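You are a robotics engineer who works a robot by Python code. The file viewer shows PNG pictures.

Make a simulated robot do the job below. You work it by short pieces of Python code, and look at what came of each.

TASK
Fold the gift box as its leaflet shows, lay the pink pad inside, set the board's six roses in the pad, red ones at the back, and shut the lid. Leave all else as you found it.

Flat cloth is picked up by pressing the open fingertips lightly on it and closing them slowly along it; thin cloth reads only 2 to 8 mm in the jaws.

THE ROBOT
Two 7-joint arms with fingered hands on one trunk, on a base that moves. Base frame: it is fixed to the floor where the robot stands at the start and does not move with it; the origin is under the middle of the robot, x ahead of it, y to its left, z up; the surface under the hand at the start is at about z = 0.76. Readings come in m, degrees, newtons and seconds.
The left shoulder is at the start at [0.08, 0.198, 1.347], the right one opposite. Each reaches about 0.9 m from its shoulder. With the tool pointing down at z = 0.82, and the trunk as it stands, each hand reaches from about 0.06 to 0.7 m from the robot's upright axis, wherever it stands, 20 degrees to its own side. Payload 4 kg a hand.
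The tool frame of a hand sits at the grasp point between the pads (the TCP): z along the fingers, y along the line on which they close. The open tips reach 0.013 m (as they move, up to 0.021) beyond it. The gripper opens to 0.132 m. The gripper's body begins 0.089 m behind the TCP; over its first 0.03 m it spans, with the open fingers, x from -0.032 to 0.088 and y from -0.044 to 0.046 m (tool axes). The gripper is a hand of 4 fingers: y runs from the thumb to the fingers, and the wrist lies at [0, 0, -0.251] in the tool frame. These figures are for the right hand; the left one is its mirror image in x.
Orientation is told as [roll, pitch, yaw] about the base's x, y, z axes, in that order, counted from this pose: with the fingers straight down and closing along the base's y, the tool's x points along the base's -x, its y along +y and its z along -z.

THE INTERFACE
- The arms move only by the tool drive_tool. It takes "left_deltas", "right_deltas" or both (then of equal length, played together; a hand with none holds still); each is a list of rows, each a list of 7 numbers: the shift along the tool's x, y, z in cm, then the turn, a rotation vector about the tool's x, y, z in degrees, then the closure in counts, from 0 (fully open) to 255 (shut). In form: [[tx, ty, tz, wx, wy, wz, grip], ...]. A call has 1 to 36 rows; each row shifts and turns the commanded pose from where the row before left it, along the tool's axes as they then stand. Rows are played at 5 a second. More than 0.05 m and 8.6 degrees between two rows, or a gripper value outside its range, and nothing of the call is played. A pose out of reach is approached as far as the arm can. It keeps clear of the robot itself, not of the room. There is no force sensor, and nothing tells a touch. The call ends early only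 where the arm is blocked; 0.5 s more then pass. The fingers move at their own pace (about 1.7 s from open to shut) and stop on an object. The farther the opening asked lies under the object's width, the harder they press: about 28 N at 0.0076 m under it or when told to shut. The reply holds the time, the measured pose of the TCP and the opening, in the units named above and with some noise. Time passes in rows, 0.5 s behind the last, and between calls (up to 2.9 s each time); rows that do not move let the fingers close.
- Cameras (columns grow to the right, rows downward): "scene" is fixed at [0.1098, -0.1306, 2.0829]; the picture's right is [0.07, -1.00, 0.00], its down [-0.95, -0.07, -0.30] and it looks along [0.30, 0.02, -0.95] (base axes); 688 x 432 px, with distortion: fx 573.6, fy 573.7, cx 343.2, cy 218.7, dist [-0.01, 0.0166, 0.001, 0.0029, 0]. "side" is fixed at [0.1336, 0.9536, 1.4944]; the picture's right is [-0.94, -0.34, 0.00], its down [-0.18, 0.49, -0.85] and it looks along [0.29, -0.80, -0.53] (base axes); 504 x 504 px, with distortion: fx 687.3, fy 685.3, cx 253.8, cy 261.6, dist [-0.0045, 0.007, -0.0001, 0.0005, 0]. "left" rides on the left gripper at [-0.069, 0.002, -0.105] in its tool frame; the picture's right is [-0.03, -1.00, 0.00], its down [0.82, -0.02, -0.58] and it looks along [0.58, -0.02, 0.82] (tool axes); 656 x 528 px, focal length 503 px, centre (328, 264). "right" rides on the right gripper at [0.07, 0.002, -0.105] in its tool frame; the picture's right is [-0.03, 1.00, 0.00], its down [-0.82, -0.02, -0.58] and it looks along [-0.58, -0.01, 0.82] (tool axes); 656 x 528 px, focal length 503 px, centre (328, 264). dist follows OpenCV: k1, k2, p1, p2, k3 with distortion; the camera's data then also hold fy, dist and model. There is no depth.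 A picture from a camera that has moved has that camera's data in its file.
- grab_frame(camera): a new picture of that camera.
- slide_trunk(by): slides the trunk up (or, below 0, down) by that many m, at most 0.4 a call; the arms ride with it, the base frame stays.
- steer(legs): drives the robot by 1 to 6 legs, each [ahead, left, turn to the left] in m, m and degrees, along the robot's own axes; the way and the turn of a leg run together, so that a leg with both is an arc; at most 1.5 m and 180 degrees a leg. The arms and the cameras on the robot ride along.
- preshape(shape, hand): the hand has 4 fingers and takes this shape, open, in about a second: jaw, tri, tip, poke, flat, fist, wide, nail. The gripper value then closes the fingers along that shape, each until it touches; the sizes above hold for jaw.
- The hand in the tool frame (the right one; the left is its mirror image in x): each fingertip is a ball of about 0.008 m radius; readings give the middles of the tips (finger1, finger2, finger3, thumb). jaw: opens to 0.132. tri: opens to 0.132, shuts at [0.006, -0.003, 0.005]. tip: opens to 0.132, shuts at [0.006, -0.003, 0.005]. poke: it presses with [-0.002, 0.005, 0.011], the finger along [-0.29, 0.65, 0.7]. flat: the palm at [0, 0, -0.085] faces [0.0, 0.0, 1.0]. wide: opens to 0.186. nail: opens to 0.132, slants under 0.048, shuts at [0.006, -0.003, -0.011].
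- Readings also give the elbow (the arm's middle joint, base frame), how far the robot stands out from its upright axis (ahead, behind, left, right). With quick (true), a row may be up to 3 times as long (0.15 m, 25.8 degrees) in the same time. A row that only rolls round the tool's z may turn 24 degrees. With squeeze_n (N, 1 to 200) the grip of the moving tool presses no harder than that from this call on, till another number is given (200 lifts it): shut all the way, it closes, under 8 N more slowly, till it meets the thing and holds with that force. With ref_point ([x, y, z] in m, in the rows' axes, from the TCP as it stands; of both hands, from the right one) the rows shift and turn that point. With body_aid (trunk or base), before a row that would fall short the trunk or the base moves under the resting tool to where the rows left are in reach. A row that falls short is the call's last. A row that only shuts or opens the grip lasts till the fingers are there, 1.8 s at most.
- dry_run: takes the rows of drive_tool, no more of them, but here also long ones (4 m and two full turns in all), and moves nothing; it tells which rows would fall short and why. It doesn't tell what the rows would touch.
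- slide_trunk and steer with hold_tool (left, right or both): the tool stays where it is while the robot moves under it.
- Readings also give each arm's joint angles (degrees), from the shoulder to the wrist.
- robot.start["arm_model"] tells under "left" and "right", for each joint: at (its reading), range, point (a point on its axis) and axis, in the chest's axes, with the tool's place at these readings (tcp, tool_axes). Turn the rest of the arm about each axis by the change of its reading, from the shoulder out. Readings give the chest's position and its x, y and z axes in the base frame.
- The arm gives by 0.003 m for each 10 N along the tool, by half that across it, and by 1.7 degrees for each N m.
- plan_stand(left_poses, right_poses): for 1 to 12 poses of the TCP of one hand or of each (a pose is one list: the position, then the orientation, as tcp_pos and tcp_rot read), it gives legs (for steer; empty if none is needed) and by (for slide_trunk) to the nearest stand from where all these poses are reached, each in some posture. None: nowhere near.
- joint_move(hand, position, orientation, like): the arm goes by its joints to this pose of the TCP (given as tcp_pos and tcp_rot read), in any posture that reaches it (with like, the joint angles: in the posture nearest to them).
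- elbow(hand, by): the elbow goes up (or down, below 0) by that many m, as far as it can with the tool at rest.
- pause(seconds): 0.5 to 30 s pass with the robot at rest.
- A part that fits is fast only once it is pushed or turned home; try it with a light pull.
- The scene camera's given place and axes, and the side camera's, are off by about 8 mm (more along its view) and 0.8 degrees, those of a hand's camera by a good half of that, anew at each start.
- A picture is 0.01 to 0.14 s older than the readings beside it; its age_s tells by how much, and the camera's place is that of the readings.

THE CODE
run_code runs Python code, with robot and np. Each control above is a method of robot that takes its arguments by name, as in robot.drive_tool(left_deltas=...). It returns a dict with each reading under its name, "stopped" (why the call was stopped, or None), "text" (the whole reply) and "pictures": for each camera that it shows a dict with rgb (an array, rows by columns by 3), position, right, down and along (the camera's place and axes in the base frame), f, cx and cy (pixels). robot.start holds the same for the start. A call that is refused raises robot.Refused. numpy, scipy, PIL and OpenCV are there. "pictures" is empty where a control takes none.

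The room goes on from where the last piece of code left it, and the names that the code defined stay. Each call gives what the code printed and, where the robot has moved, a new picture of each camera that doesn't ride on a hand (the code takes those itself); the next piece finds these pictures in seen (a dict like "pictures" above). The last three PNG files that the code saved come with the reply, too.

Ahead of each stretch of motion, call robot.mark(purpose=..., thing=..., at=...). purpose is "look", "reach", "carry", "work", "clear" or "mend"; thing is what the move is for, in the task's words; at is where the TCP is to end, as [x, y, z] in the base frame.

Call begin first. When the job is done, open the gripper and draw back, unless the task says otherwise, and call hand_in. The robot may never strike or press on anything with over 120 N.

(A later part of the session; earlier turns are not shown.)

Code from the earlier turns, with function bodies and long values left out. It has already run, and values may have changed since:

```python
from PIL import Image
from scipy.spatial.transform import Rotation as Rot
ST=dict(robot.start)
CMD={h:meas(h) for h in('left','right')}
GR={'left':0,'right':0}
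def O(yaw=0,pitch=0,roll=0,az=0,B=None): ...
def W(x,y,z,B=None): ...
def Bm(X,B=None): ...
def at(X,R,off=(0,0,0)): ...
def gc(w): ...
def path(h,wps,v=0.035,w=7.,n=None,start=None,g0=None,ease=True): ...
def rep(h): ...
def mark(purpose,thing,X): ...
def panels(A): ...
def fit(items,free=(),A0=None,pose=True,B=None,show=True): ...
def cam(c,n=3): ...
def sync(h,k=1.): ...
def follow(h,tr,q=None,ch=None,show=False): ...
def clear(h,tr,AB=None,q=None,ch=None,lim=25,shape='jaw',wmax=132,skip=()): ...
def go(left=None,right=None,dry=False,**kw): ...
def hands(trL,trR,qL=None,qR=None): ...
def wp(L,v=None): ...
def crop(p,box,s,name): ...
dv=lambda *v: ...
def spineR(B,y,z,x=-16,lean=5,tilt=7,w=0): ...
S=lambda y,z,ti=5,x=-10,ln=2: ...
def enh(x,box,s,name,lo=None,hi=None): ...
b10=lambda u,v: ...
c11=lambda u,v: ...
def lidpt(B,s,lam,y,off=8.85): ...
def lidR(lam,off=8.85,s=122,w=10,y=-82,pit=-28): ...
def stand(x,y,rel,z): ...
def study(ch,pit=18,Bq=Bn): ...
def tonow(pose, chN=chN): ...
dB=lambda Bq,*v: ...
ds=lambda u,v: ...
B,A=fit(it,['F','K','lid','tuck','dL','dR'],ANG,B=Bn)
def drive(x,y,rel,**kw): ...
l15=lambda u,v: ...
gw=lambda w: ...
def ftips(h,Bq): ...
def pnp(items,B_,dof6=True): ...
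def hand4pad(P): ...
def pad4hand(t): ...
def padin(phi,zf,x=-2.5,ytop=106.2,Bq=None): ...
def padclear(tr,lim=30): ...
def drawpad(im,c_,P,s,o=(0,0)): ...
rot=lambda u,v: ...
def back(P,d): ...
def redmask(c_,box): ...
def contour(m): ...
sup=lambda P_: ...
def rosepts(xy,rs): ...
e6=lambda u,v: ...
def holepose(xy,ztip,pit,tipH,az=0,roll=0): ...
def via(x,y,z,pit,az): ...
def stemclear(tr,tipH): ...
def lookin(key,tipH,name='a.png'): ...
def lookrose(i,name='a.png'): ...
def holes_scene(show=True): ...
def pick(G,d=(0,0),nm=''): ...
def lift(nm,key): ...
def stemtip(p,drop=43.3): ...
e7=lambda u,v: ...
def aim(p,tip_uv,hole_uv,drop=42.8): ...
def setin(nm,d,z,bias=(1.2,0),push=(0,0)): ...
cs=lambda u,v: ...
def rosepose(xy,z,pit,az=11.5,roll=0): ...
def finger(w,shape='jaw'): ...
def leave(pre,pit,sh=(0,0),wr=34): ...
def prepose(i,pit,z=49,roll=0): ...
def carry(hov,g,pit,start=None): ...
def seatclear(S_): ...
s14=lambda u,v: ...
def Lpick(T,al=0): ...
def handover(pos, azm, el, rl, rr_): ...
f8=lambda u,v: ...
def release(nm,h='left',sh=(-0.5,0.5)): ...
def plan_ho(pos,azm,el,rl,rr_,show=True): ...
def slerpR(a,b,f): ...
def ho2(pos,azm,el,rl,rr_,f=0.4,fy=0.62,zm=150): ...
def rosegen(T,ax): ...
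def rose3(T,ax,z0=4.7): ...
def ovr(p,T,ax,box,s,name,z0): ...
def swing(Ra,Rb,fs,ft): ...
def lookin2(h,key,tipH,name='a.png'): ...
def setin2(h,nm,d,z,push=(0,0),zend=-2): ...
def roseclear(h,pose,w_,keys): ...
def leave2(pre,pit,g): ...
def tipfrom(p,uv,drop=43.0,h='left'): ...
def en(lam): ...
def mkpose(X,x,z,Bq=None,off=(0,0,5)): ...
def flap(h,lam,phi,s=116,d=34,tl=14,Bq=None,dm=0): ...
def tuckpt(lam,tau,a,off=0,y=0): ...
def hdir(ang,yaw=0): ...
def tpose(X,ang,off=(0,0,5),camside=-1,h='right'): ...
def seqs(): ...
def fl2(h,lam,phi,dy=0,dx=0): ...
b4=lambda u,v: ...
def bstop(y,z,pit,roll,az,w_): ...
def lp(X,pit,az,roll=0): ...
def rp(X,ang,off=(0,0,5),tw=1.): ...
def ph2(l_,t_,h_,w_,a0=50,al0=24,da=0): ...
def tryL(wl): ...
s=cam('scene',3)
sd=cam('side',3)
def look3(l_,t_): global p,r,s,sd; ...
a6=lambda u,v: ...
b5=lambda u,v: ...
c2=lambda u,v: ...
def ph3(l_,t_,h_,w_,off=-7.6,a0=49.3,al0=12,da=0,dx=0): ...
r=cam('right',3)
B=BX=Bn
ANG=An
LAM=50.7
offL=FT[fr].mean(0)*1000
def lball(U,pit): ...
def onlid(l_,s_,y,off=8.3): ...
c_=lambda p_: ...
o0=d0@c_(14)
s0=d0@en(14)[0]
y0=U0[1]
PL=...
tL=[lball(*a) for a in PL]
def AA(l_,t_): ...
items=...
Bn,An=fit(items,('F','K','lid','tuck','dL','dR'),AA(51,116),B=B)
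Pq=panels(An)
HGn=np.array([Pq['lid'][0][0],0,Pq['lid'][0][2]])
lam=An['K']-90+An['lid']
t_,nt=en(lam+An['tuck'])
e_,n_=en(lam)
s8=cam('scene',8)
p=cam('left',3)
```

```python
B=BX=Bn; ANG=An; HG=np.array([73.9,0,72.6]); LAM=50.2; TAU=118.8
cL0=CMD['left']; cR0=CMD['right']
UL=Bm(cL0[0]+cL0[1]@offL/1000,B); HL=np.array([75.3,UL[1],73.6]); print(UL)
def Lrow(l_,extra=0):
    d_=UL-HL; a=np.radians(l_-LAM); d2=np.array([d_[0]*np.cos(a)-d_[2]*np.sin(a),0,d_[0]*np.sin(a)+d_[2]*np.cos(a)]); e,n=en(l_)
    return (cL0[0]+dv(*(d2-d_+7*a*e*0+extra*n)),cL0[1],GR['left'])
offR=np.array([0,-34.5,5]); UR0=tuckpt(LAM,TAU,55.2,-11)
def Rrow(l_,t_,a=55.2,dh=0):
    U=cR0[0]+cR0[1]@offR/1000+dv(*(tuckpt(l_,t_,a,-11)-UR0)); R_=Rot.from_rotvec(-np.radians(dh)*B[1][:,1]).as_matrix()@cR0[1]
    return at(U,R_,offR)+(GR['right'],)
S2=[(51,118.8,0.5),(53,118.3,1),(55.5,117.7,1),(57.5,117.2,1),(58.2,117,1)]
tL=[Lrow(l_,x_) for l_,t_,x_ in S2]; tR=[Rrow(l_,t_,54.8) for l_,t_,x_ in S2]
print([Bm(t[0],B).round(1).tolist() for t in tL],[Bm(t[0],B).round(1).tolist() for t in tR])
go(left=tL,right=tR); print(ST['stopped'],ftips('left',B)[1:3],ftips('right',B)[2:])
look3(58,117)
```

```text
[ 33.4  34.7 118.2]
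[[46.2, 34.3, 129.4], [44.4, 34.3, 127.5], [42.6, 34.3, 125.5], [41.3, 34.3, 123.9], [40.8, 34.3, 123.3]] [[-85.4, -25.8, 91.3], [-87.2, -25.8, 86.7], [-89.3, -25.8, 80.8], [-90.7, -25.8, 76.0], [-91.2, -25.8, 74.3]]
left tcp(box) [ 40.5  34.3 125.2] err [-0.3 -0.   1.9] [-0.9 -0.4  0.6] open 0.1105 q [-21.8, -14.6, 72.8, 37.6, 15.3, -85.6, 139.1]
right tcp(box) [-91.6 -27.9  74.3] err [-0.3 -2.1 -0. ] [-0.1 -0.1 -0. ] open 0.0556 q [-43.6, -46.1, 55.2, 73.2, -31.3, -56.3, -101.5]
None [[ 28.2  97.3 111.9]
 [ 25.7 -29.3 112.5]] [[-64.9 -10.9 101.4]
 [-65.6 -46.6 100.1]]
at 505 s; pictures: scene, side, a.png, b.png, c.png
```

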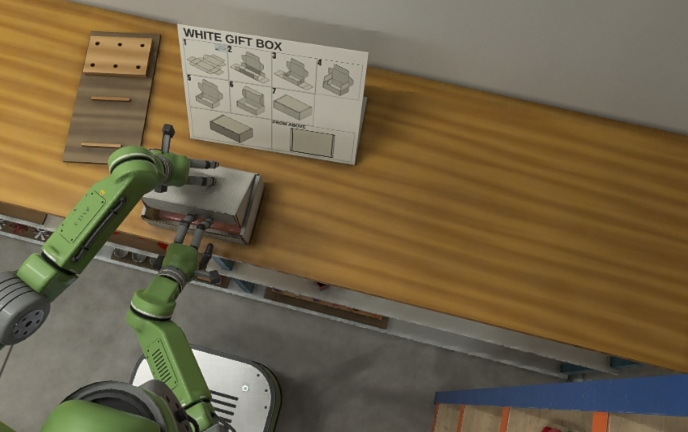

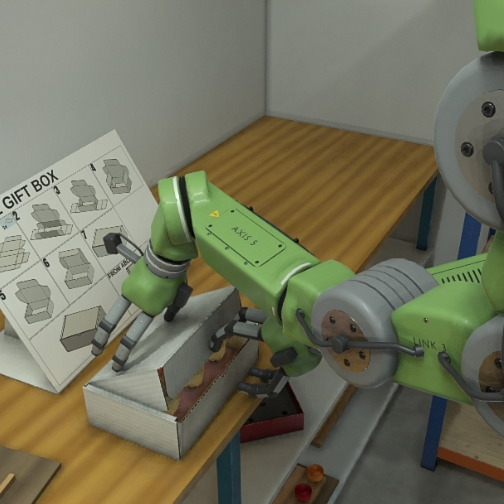

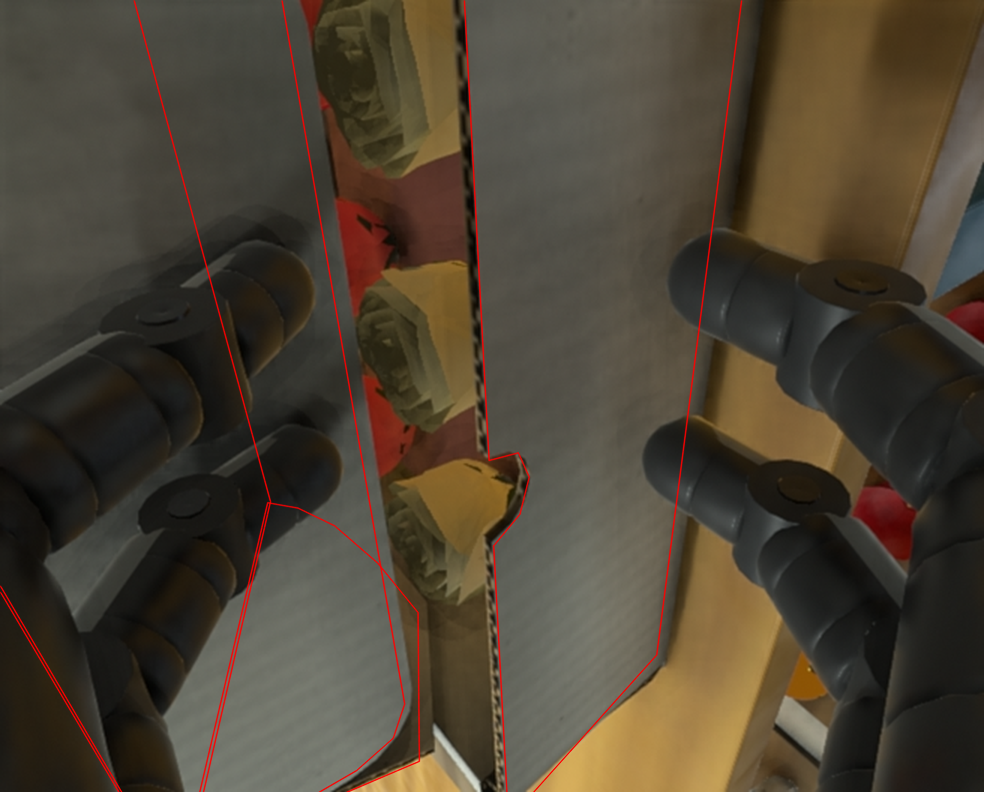

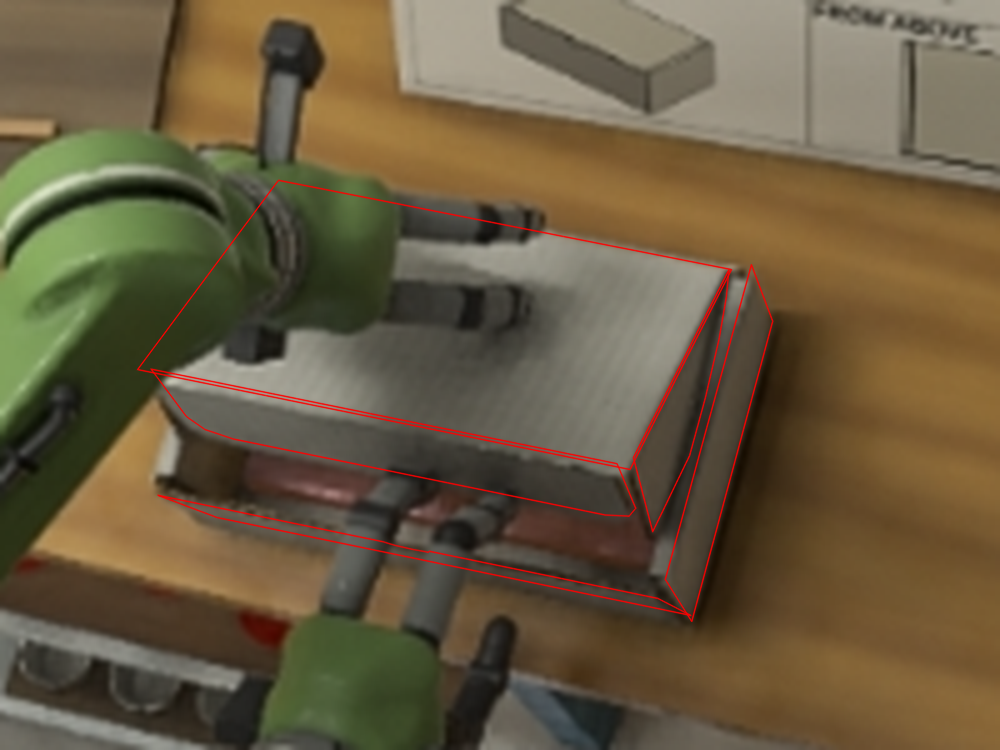

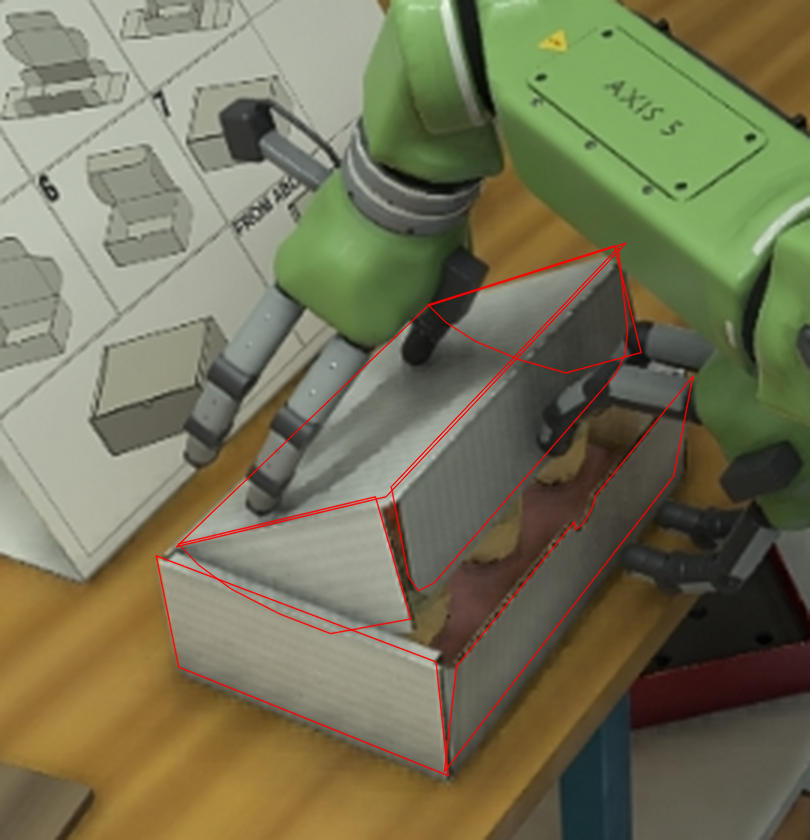

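```python
S2=[(59.3,59.3,116.7),(61.5,61.5,116),(64,63.3,115.3),(66.5,64.1,115),(69,64.3,114.6),(71,64.3,114.2),(71.8,64.3,114)]
tL=[Lrow(l_,1) for l_,lr,t_ in S2]; tR=[Rrow(lr,t_,54.3) for l_,lr,t_ in S2]
clear('right',tR,(AA(64,114),B),lim=20,skip=('eFL','eFR','eKL','eKR','tuck','lid')); print(hands(tL,tR))
go(left=tL,right=tR); print(ST['stopped'],ftips('left',B)[1:3],ftips('right',B))
look3(72,110)
```

```text
right maxerr 0.0 at 1 margins [ 63.  21.  40.  69. 131. 108.  70.] end [ -44.  -45.   53.   71.  -33.  -55. -100.] maxstep 1.0
   {'F/tip': (13, 5)}
(66, 6, 'fing', 'fing')
left tcp(box) [ 33.1  33.9 116. ] err [-0.2 -0.4  5.1] [-0.7 -0.4  0.3] open 0.1106 q [-22.3, -15.9, 72.3, 38.1, 14.4, -84.4, 139.1]
right tcp(box) [-97. -27.  60.] err [-1.1 -1.2 -0.2] [-0.1  0.  -0. ] open 0.0549 q [-44.4, -44.9, 53.2, 71.7, -33.3, -55.2, -99.1]
None [[ 21.1  97.1 103. ]
 [ 17.5 -29.8 104.3]] [[-115.4  -45.    28.3]
 [-113.9   -8.9   28.6]
 [ -70.8   -9.3   83.8]
 [ -71.6  -46.7   84.7]]
at 507 s; pictures: scene, side, a.png, b.png, c.png
```

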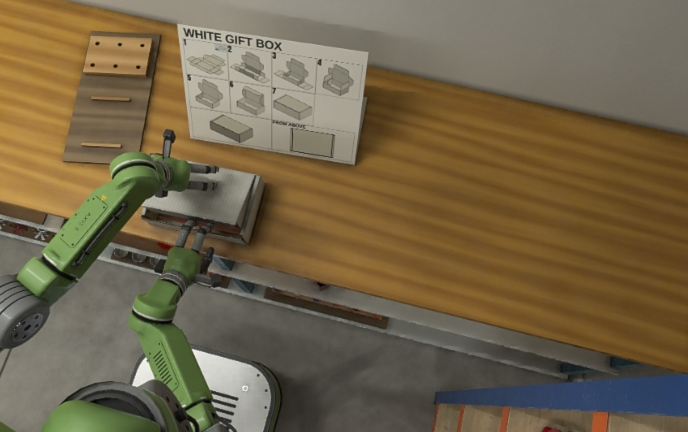

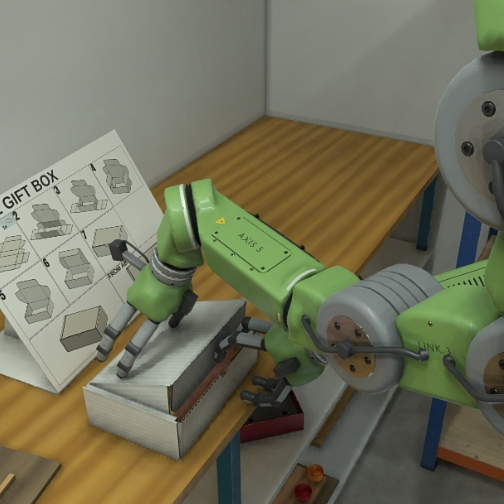

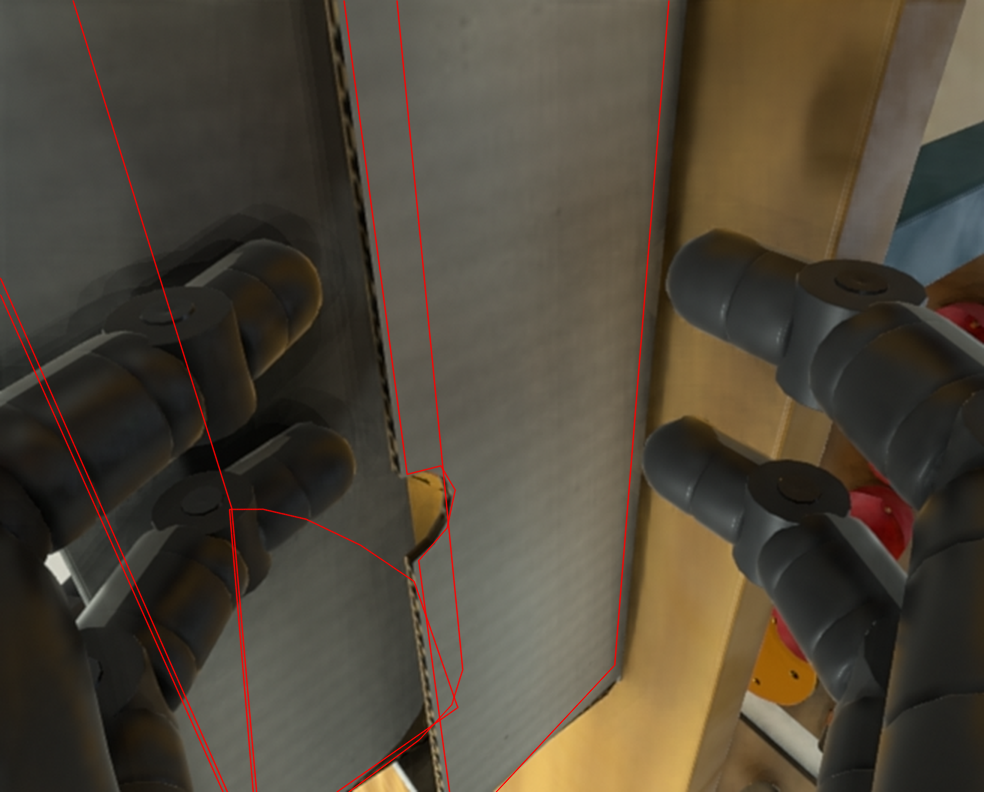

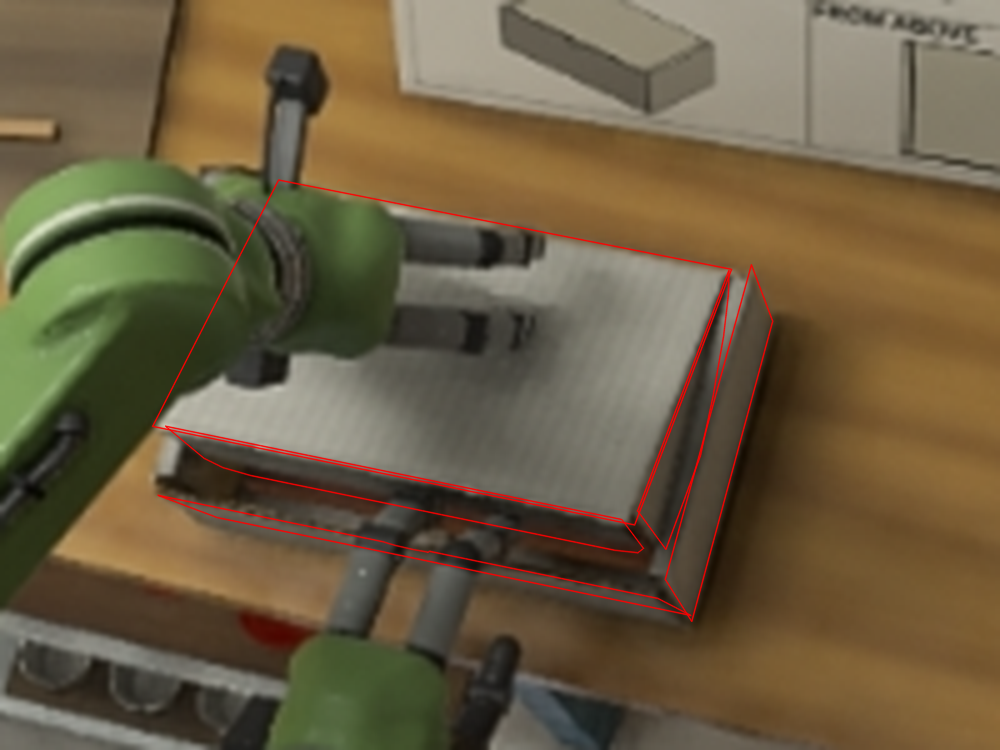

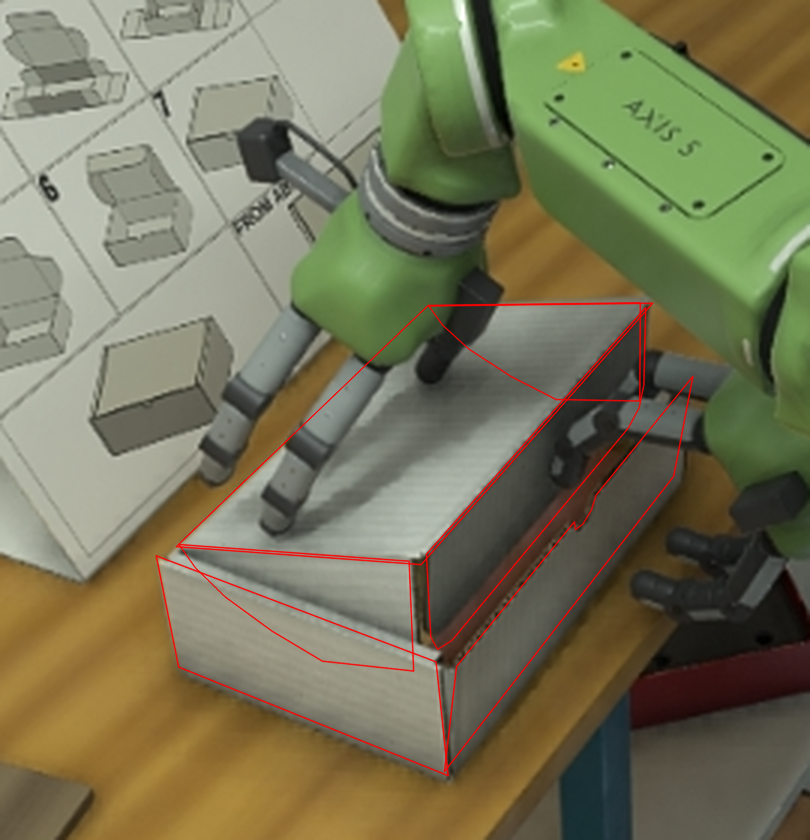

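```python
c0=CMD['right']; g=GR['right']
tR=[(c0[0]+dv(*d_),c0[1],g) for d_ in ((-3,0,1.5),(-10,0,5),(-20,0,10),(-31,0,16),(-41,0,22),(-49,0,27),(-54,0,30),(-56,0,31),(-56,0,31),(-56,0,31))]
tL=[Lrow(l_,1) for l_ in (71.8,71.8,73,76,79.5,83,86.5,89.5,91.5,92.2)]
print([Bm(t[0]+t[1]@offL/1000,B).round(1).tolist() for t in tL[-2:]],hands(tL,tR))
mark('work','lid',tL[-1][0]); go(left=tL,right=tR); print(ST['stopped'],ftips('left',B)[1:3])
look3(90,91)
```

```text
[[14.4, 34.7, 78.4], [14.3, 34.7, 77.7]] (68, 0, 'fing', 'fing')
left tcp(box) [27.1 33.3 93.6] err [-0.9 -1.   3.7] [-0.1 -0.1 -0.1] open 0.111 q [-22.8, -16.1, 70.0, 37.9, 12.7, -81.4, 138.5]
right tcp(box) [-153.   -26.3   91.8] err [-1.  -0.5  0.6] [-0.  -0.2  0.1] open 0.0565 q [-55.0, -55.6, 56.6, 81.8, -32.0, -66.8, -89.3]
None [[ 15.2  97.4  81.2]
 [ 10.9 -30.7  81.5]]
at 510 s; pictures: scene, side, a.png, b.png, c.png
```

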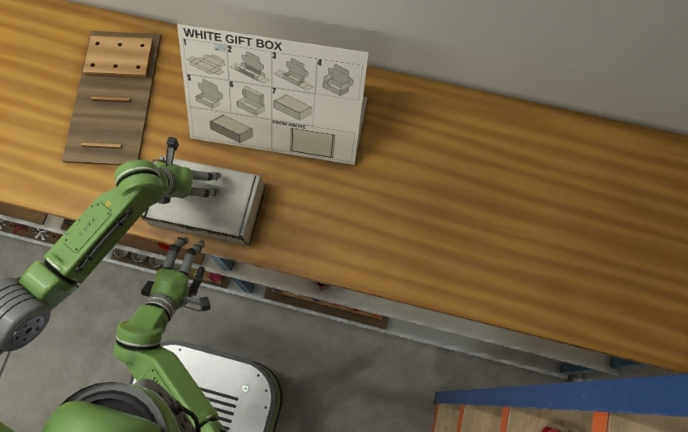

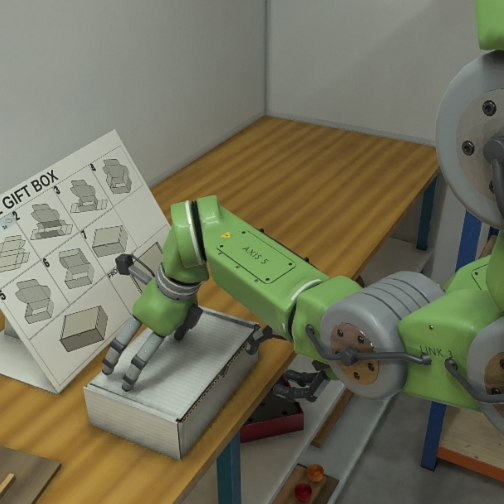

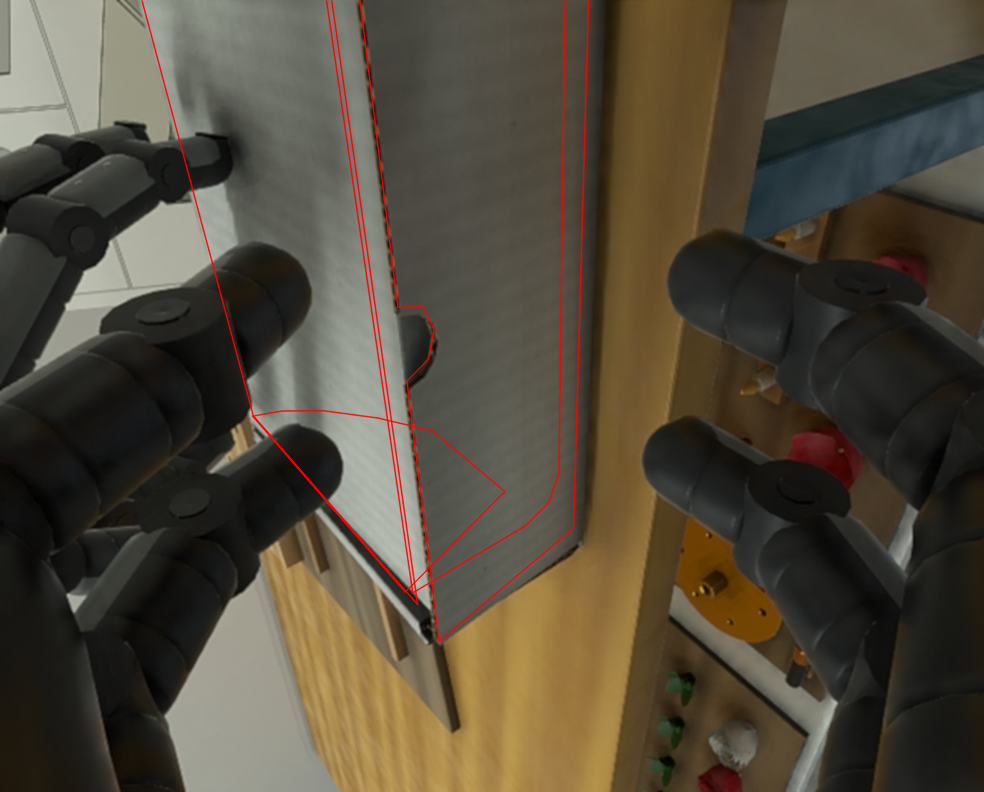

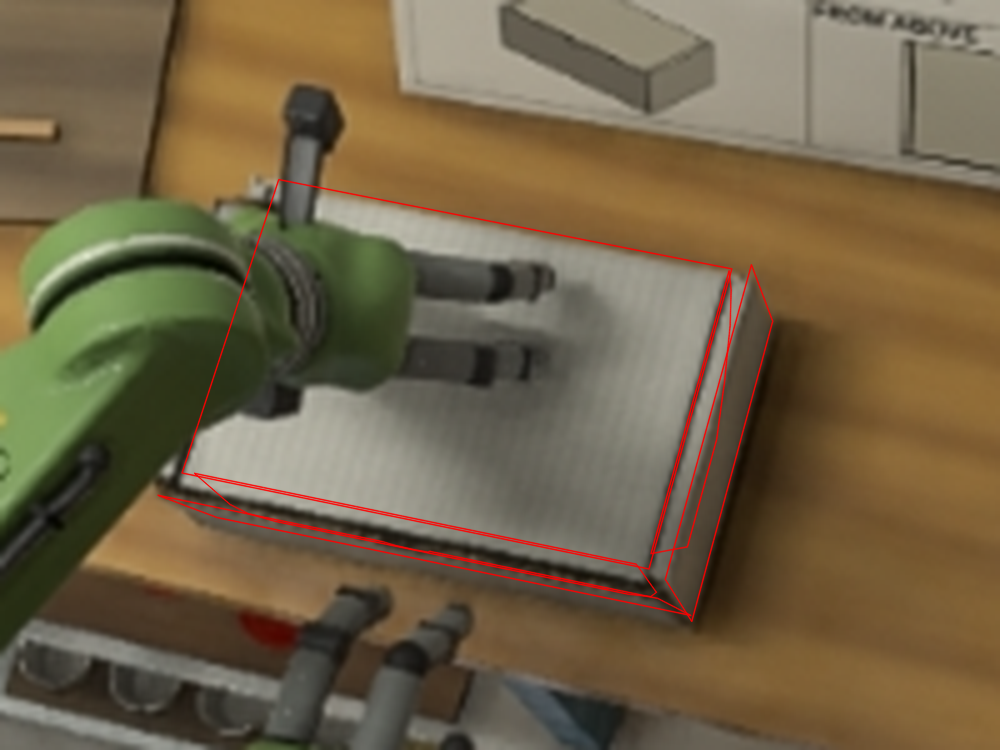

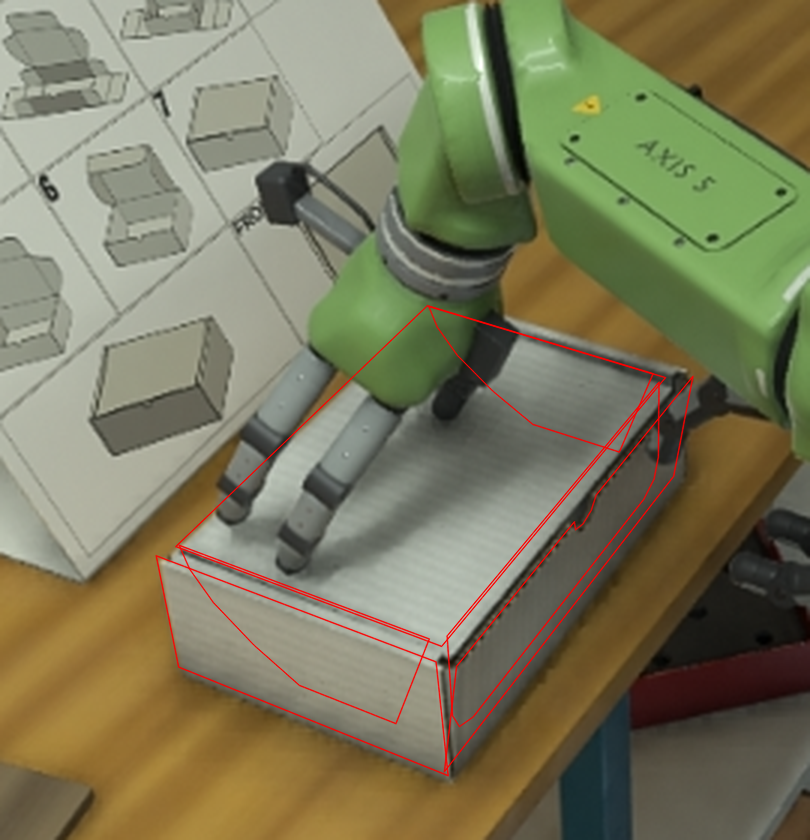

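```python
c0=CMD['left']; g=GR['left']
go(left=[(c0[0]+dv(0,0,-1.2),c0[1],g),(c0[0]+dv(0,0,-2.2),c0[1],g)]); print(ftips('left',B)[1:3])
r1=cam('right',3); sd1=cam('side',3)
mark('clear','lid',c0[0]+dv(0,6,45))
go(left=[(c0[0]+dv(0,y_,z_),c0[1],g) for y_,z_ in((0,1),(0,6),(0,14),(2,26),(5,38),(6,45))]); print(ftips('left',B)[1:3])
r=cam('right',4); s=cam('scene',4); sd=cam('side',4); p=cam('left',3)
Image.fromarray(np.hstack([r1['rgb'][:,100:480],r['rgb'][:,100:480]])).resize((1140,792),Image.LANCZOS).save('a.png'); enh(sd,(60,280,270,470),5,'b.png'); enh(s,(120,150,280,260),6,'c.png')
```

```text
left tcp(box) [27.1 33.2 93.3] err [-0.9 -1.1  5.6] [-0.2 -0.4  0. ] open 0.1105 q [-22.7, -16.1, 69.9, 37.8, 12.8, -81.2, 138.4]
[[ 15.2  97.2  80.7]
 [ 11.  -30.8  81.2]]
left tcp(box) [ 27.8  40.2 132.6] err [-0.2 -0.1 -2.3] [-0.2 -0.1  0.1] open 0.1095 q [-21.9, -19.0, 76.2, 39.9, 16.0, -88.0, 139.2]
[[ 16.1 103.9 120. ]
 [ 11.5 -21.7 120.6]]
at 512 s; pictures: scene, side, a.png, b.png, c.png
```

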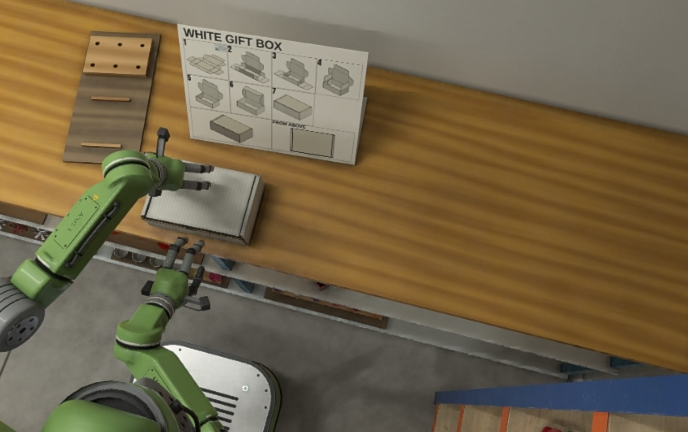

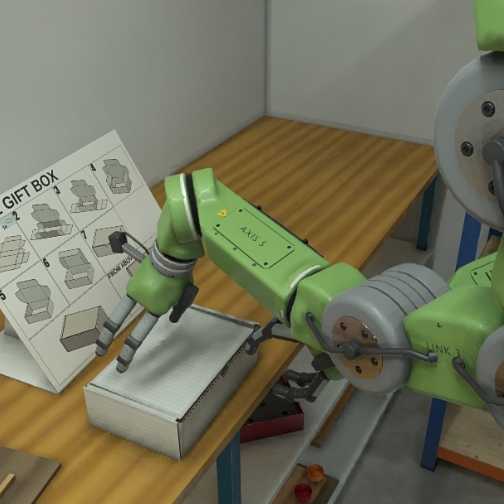

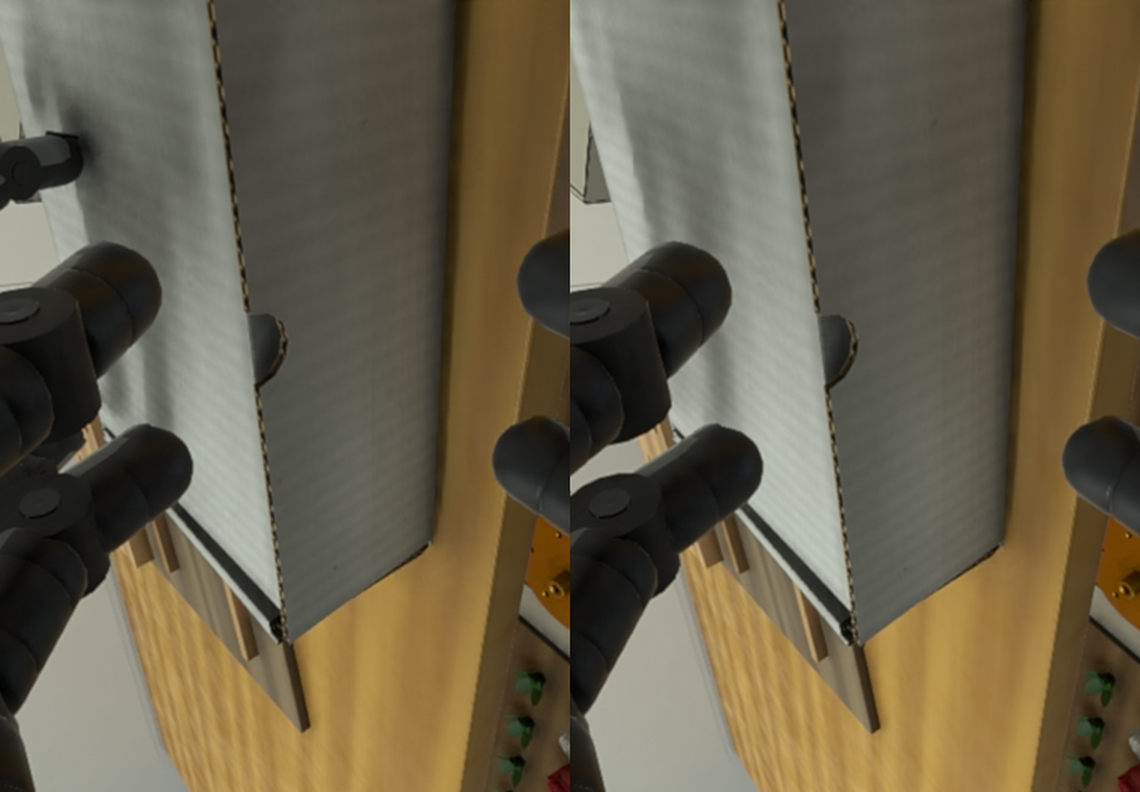

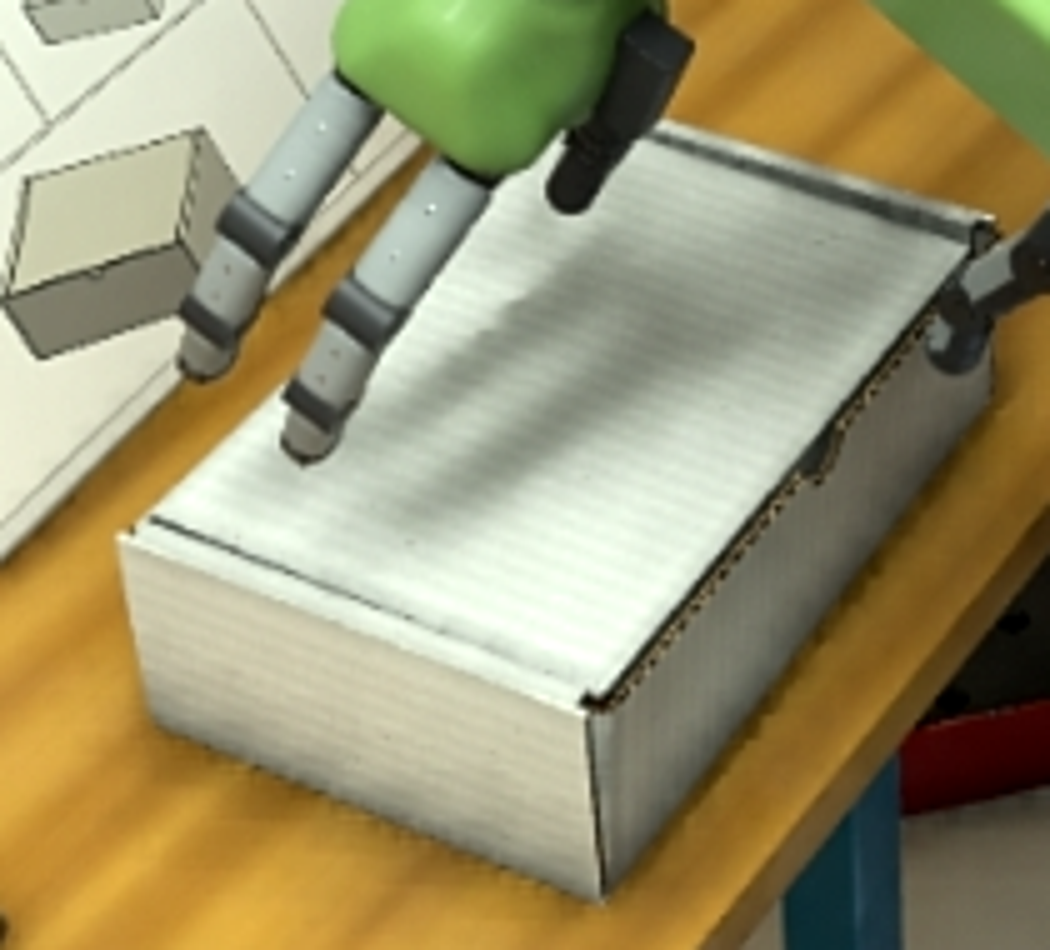

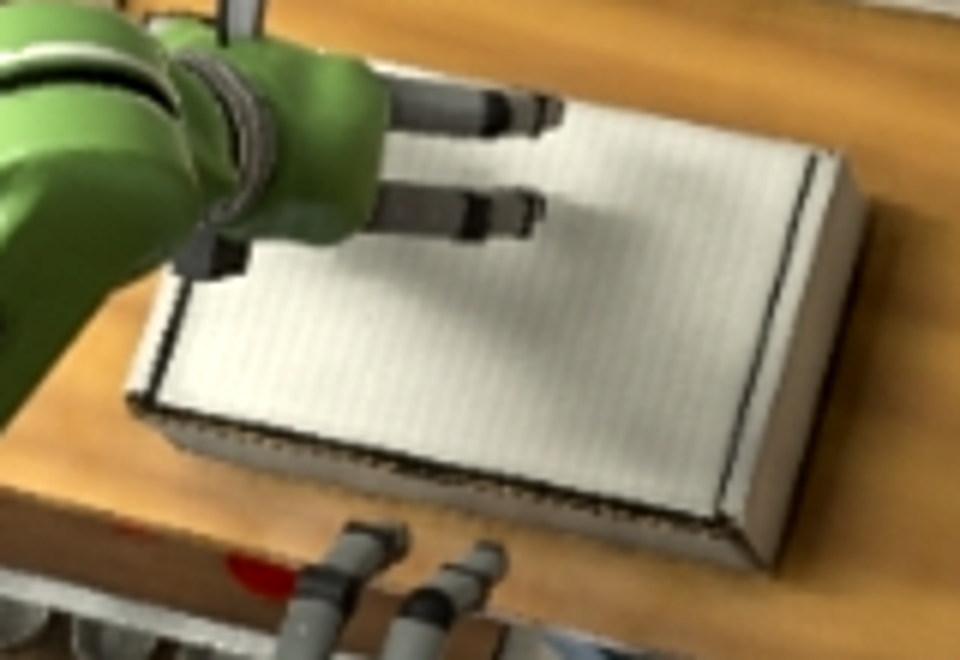

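```python
items=[(s,a6(715,511),'lid',3),(s,a6(812,151),'lid',0),(s,a6(157,402),'lid',2),(s,a6(728,533),'F',8),(s,a6(772,574),'F',0),(s,a6(600,506),'F',(7,8)),(s,a6(133,404),'F',2),(s,a6(190,447),'F',1),
(sd,b5(598,692),'lid',2),(sd,b5(153,516),'lid',1),(sd,b5(603,902),'F',1),(sd,b5(597,714),'F',2),(sd,b5(806,476),'F',3),(sd,b5(841,432),'F',7),(sd,b5(158,724),'K',1),(sd,b5(968,245),'lid',3)]
Bn,An=fit(items,('F','K','lid'),AA(91,91),B=B); print(Bm(Bn[0],B),'lam',An['K']-90+An['lid'],panels(An)['lid'].round(1))
B=BX=Bn; ANG=dict(An,tuck=90)
sync('left'); sync('right'); l0=CMD['left']; r0=CMD['right']
LE=lp((20,255,175),20,150); tL=path('left',wp([(l0[0]+dv(0,45,22),l0[1],0),LE+(0,)],0.036),w=6)
RE=(W(-55,-275,165,B),O(yaw=0,pitch=-25,roll=0,az=65,B=B))
tR=path('right',wp([(r0[0]+dv(4,-70,48),slerpR(r0[1],RE[1],0.4),gc(100)),RE+(0,)],0.036),w=6)
QL=clear('left',tL,(ANG,B),lim=40); QR=clear('right',tR,(ANG,B),lim=40); print(QL[:,:2].round().astype(int).T.tolist(),QR[:,:2].round().astype(int).T.tolist(),hands(tL,tR))
```

```text
pose [0.5242 0.245  0.7624] -6.7 in B0 [ -2.2 567.1   0. ] {'F': np.float64(85.0), 'K': np.float64(91.0), 'lid': np.float64(90.2)} res [0.7 0.2 0.8 0.6 2.  0.4 1.7 0.7 0.6 0.6 1.3 1.5 1.5 1.4 1.8 0.3]
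[-4.6  1.7  0. ] lam 91.23464282888196 [[  74.7 -111.    72.4]
 [  74.7  111.    72.4]
 [ -74.2  111.    69.2]
 [ -74.2 -111.    69.2]]
left maxerr 0.0 at 6 margins [ 87.  38.  15.  38. 128.  58.  34.] end [   8.  -25.   80.   53.   36. -106.   88.] maxstep 11.0
   {}
right maxerr 0.1 at 7 margins [55. 13. 29. 37. 88. 29. 36.] end [  25.  -14.   65.   55.   76. -135. -125.] maxstep 12.0
   {}
[[-20, -17, -13, -8, -3, 2, 6, 8], [-20, -23, -25, -27, -28, -27, -26, -25]] [[-52, -46, -38, -29, -19, -9, 1, 9, 15, 20, 23, 25], [-53, -52, -52, -51, -51, -50, -48, -43, -37, -28, -19, -14]] (106, 0, 'elbow', 'wrist')
at 512 s; pictures: none, as the robot has not moved
```

```python
for e_,pt in(((10,-235,170),25),((25,-225,175),22)):
    RE=(W(*e_,B),O(yaw=0,pitch=-pt,roll=0,az=70,B=B))
    tR=path('right',wp([(r0[0]+dv(25,-55,62),slerpR(r0[1],RE[1],0.45),gc(100)),RE+(0,)],0.036),w=6)
    QR=clear('right',tR,(ANG,B),lim=40); print(QR[:,:2].round().astype(int).T.tolist(),hands(tL,tR))
```

```text
right maxerr 0.1 at 6 margins [55. 13. 28. 40. 93. 37. 40.] end [  17.   -0.   61.   42.   71. -127. -129.] maxstep 13.0
   {}
[[-52, -46, -38, -30, -21, -13, -5, 2, 7, 12, 15, 17], [-53, -52, -52, -51, -51, -49, -45, -39, -30, -19, -7, 0]] (103, 0, 'elbow', 'wrist')
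right maxerr 0.1 at 5 margins [55. 13. 26. 37. 97. 38. 42.] end [  14.    3.   61.   39.   67. -126. -127.] maxstep 13.0
   {}
[[-52, -46, -38, -30, -22, -14, -6, 0, 5, 9, 12, 14], [-53, -52, -52, -51, -50, -48, -44, -37, -28, -17, -4, 3]] (103, 0, 'elbow', 'wrist')
at 512 s; pictures: none, as the robot has not moved
```

```python
for t in tR: print(Bm(t[0]), np.round(t[0],3), round(t[2]))
for t in tL: print(Bm(t[0]), np.round(t[0],3), round(t[2]))
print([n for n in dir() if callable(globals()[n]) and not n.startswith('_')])
```

```text
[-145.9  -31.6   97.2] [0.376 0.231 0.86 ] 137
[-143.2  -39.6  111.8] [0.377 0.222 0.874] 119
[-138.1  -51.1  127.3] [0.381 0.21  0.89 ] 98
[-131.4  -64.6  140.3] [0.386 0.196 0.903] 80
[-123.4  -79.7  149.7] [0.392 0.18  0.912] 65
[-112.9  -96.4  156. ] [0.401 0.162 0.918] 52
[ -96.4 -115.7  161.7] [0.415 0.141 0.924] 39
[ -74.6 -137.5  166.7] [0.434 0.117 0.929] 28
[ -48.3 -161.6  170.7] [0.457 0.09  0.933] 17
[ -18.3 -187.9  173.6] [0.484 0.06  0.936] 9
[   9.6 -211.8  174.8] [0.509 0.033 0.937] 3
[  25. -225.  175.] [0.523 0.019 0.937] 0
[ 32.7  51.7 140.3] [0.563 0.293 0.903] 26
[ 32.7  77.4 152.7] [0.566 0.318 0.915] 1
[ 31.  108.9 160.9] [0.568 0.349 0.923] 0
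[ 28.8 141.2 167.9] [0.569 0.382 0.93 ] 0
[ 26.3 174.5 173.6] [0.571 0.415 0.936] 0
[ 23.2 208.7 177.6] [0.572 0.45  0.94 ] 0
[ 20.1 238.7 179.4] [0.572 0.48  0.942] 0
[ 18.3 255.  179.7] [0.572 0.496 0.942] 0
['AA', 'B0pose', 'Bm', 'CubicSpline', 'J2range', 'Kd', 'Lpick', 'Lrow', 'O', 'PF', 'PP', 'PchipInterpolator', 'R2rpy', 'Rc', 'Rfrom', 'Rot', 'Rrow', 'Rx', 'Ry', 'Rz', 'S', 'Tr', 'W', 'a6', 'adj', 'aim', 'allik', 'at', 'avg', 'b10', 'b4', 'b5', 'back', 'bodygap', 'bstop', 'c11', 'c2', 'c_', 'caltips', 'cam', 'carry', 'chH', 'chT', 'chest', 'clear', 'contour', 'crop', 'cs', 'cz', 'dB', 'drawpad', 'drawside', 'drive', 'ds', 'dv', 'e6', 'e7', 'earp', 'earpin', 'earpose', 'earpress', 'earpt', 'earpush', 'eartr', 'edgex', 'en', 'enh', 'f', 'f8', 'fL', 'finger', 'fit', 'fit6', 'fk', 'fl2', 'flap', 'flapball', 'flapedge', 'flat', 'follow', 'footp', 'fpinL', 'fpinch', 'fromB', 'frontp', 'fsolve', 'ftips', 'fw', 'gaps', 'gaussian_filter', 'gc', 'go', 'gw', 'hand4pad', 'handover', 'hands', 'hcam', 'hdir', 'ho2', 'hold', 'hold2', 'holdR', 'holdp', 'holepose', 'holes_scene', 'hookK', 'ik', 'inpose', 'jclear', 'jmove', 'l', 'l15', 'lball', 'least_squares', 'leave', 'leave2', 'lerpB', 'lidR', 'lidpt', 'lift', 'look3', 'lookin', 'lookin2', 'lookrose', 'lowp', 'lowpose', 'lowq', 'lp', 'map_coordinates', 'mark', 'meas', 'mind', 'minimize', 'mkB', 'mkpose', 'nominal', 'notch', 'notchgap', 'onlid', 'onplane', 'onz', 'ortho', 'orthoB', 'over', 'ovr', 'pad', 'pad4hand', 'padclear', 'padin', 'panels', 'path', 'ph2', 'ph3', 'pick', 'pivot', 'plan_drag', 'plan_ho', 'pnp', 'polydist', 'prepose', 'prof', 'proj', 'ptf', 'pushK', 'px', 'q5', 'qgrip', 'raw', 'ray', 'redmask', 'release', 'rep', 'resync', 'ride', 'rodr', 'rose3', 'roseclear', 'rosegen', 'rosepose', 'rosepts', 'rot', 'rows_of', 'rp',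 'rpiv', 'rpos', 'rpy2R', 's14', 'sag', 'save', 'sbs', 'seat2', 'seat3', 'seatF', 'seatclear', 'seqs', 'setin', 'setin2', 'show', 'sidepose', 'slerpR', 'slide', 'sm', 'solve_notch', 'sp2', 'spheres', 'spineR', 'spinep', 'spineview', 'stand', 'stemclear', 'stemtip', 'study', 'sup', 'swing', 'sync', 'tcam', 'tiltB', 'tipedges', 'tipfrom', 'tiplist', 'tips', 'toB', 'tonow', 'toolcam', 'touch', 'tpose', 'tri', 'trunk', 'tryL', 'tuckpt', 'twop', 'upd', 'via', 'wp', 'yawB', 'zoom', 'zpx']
at 512 s; pictures: none, as the robot has not moved
```

```python
tR2=path('right',[((tR[1][0],tR[1][1]),110),((tR[3][0],tR[3][1]),50),((tR[5][0],tR[5][1]),0)],n=8)
Q,E,PT=follow('right',tR2,show=True)
for t,q in zip(tR2,Q): print(Bm(t[0]),round(t[2]),np.round(q))
Q,E,PT=follow('left',tL,show=True)
for t,q in zip(tL,Q): print(Bm(t[0]),round(t[2]),np.round(q))
try:
    clear('right',tR2,AB=(A,B)); clear('left',tL,AB=(A,B))
except Exception as e: print(e)
r=go(left=tL,right=tR2,dry=True)
print(r['text'] if isinstance(r,dict) else r)
```

```text
right maxerr 0.1 at 5 margins [ 55.  13.  36.  44. 133.  69.  43.] end [ -14.  -48.   59.   98.   31.  -95. -129.] maxstep 10.0
[-145.9  -31.    95.8] 137 [-52. -53.  50.  89. -27. -68. -95.]
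[-144.1  -36.9  107.3] 118 [ -48.  -52.   48.   95.  -18.  -69. -102.]
[-141.2  -44.8  119.4] 96 [ -42.  -52.   47.  100.   -9.  -72. -109.]
[-137.   -53.7  130.4] 73 [ -37.  -51.   48.  103.   -0.  -76. -115.]
[-131.7  -64.   139.9] 51 [ -30.  -51.   51.  103.    9.  -80. -120.]
[-124.7  -76.6  147.7] 29 [ -23.  -51.   54.  102.   19.  -85. -125.]
[-117.3  -89.2  153.4] 10 [ -17.  -49.   57.  100.   27.  -91. -128.]
[-112.9  -96.4  156. ] 0 [ -14.  -48.   59.   98.   31.  -95. -129.]
left maxerr 0.0 at 6 margins [ 87.  38.  15.  38. 128.  58.  34.] end [   8.  -25.   80.   53.   36. -106.   88.] maxstep 11.0
[ 32.7  51.7 140.3] 26 [-20. -20.  77.  40.  17. -89. 138.]
[ 32.7  77.4 152.7] 1 [-17. -23.  80.  43.  19. -91. 135.]
[ 31.  108.9 160.9] 0 [-13. -25.  80.  47.  22. -93. 130.]
[ 28.8 141.2 167.9] 0 [ -8. -27.  80.  51.  25. -96. 124.]
[ 26.3 174.5 173.6] 0 [ -3. -28.  80.  53.  29. -99. 115.]
[ 23.2 208.7 177.6] 0 [   2.  -27.   80.   54.   32. -102.  104.]
[ 20.1 238.7 179.4] 0 [   6.  -26.   80.   53.   34. -105.   94.]
[ 18.3 255.  179.7] 0 [   8.  -25.   80.   53.   36. -106.   88.]
right maxerr 0.1 at 5 margins [ 55.  13.  36.  44. 133.  69.  43.] end [ -14.  -48.   59.   98.   31.  -95. -129.] maxstep 10.0
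   {}
left maxerr 0.0 at 6 margins [ 87.  38.  15.  38. 128.  58.  34.] end [   8.  -25.   80.   53.   36. -106.   88.] maxstep 11.0
   {}
dry 8 every row is in reach
left fingertips at the last pose, as now bent (base frame): [[0.622, 0.537, 0.952], [0.595, 0.558, 0.942], [0.523, 0.457, 0.921], [0.55, 0.435, 0.932]]
right fingertips at the last pose, as now bent (base frame): [[0.368, 0.157, 0.896], [0.377, 0.191, 0.905], [0.438, 0.167, 0.936], [0.429, 0.134, 0.927]]
every row is in reach
left fingertips at the last pose, as now bent (base frame): [[0.622, 0.537, 0.952], [0.595, 0.558, 0.942], [0.523, 0.457, 0.921], [0.55, 0.435, 0.932]]
right fingertips at the last pose, as now bent (base frame): [[0.368, 0.157, 0.896], [0.377, 0.191, 0.905], [0.438, 0.167, 0.936], [0.429, 0.134, 0.927]]
at 512 s; pictures: scene, side
```

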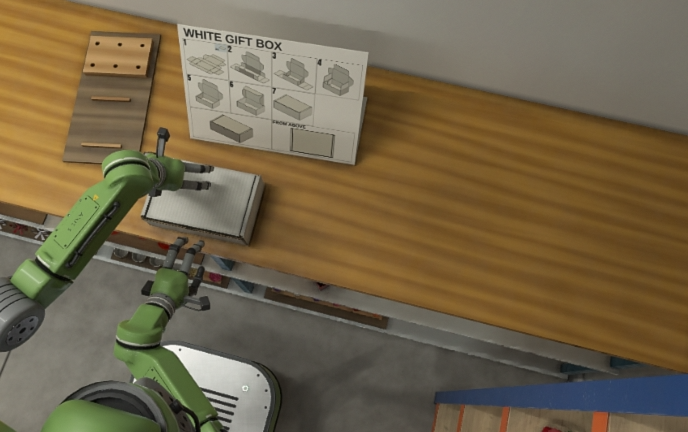

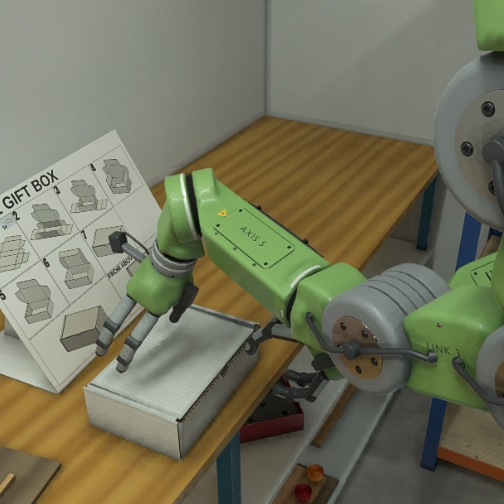

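```python
tR2=path('right',[((tR[1][0],tR[1][1]),105),((tR[3][0],tR[3][1]),35),((tR[4][0],tR[4][1]),0)],n=8)
Q=clear('right',tR2,AB=(A,B)); print(np.round(Q[-1]))
mark('clear','gift box',tL[-1][0])
r=go(left=tL,right=tR2)
rep('left'); rep('right'); print(ST['stopped'],ST['time'])
```

```text
right maxerr 0.0 at 5 margins [ 54.  13.  40.  44. 137.  77.  46.] end [ -22.  -50.   55.  102.   21.  -87. -126.] maxstep 8.0
   {}
[ -22.  -50.   55.  102.   21.  -87. -126.]
left tcp(box) [ 16.5 257.2 179.4] err [-1.7  2.2 -0.3] [-0.1 -0.1 -0. ] open 0.1309 q [9.1, -28.6, 85.5, 48.5, 34.6, -102.9, 85.7]
right tcp(box) [-124.4  -79.8  150.8] err [-1.  -0.1  1.1] [-0.3 -0.3  0. ] open 0.1319 q [-22.5, -64.8, 75.5, 88.3, 16.5, -77.7, -127.7]
left tcp(box) [ 16.5 257.2 179.4] err [-1.7  2.2 -0.3] [-0.1 -0.1 -0. ] open 0.1309 q [9.1, -28.6, 85.5, 48.5, 34.6, -102.9, 85.7]
right tcp(box) [-124.4  -79.8  150.8] err [-1.  -0.1  1.1] [-0.3 -0.3  0. ] open 0.1319 q [-22.5, -64.8, 75.5, 88.3, 16.5, -77.7, -127.7]
None 514.8
at 515 s; pictures: scene, side
```

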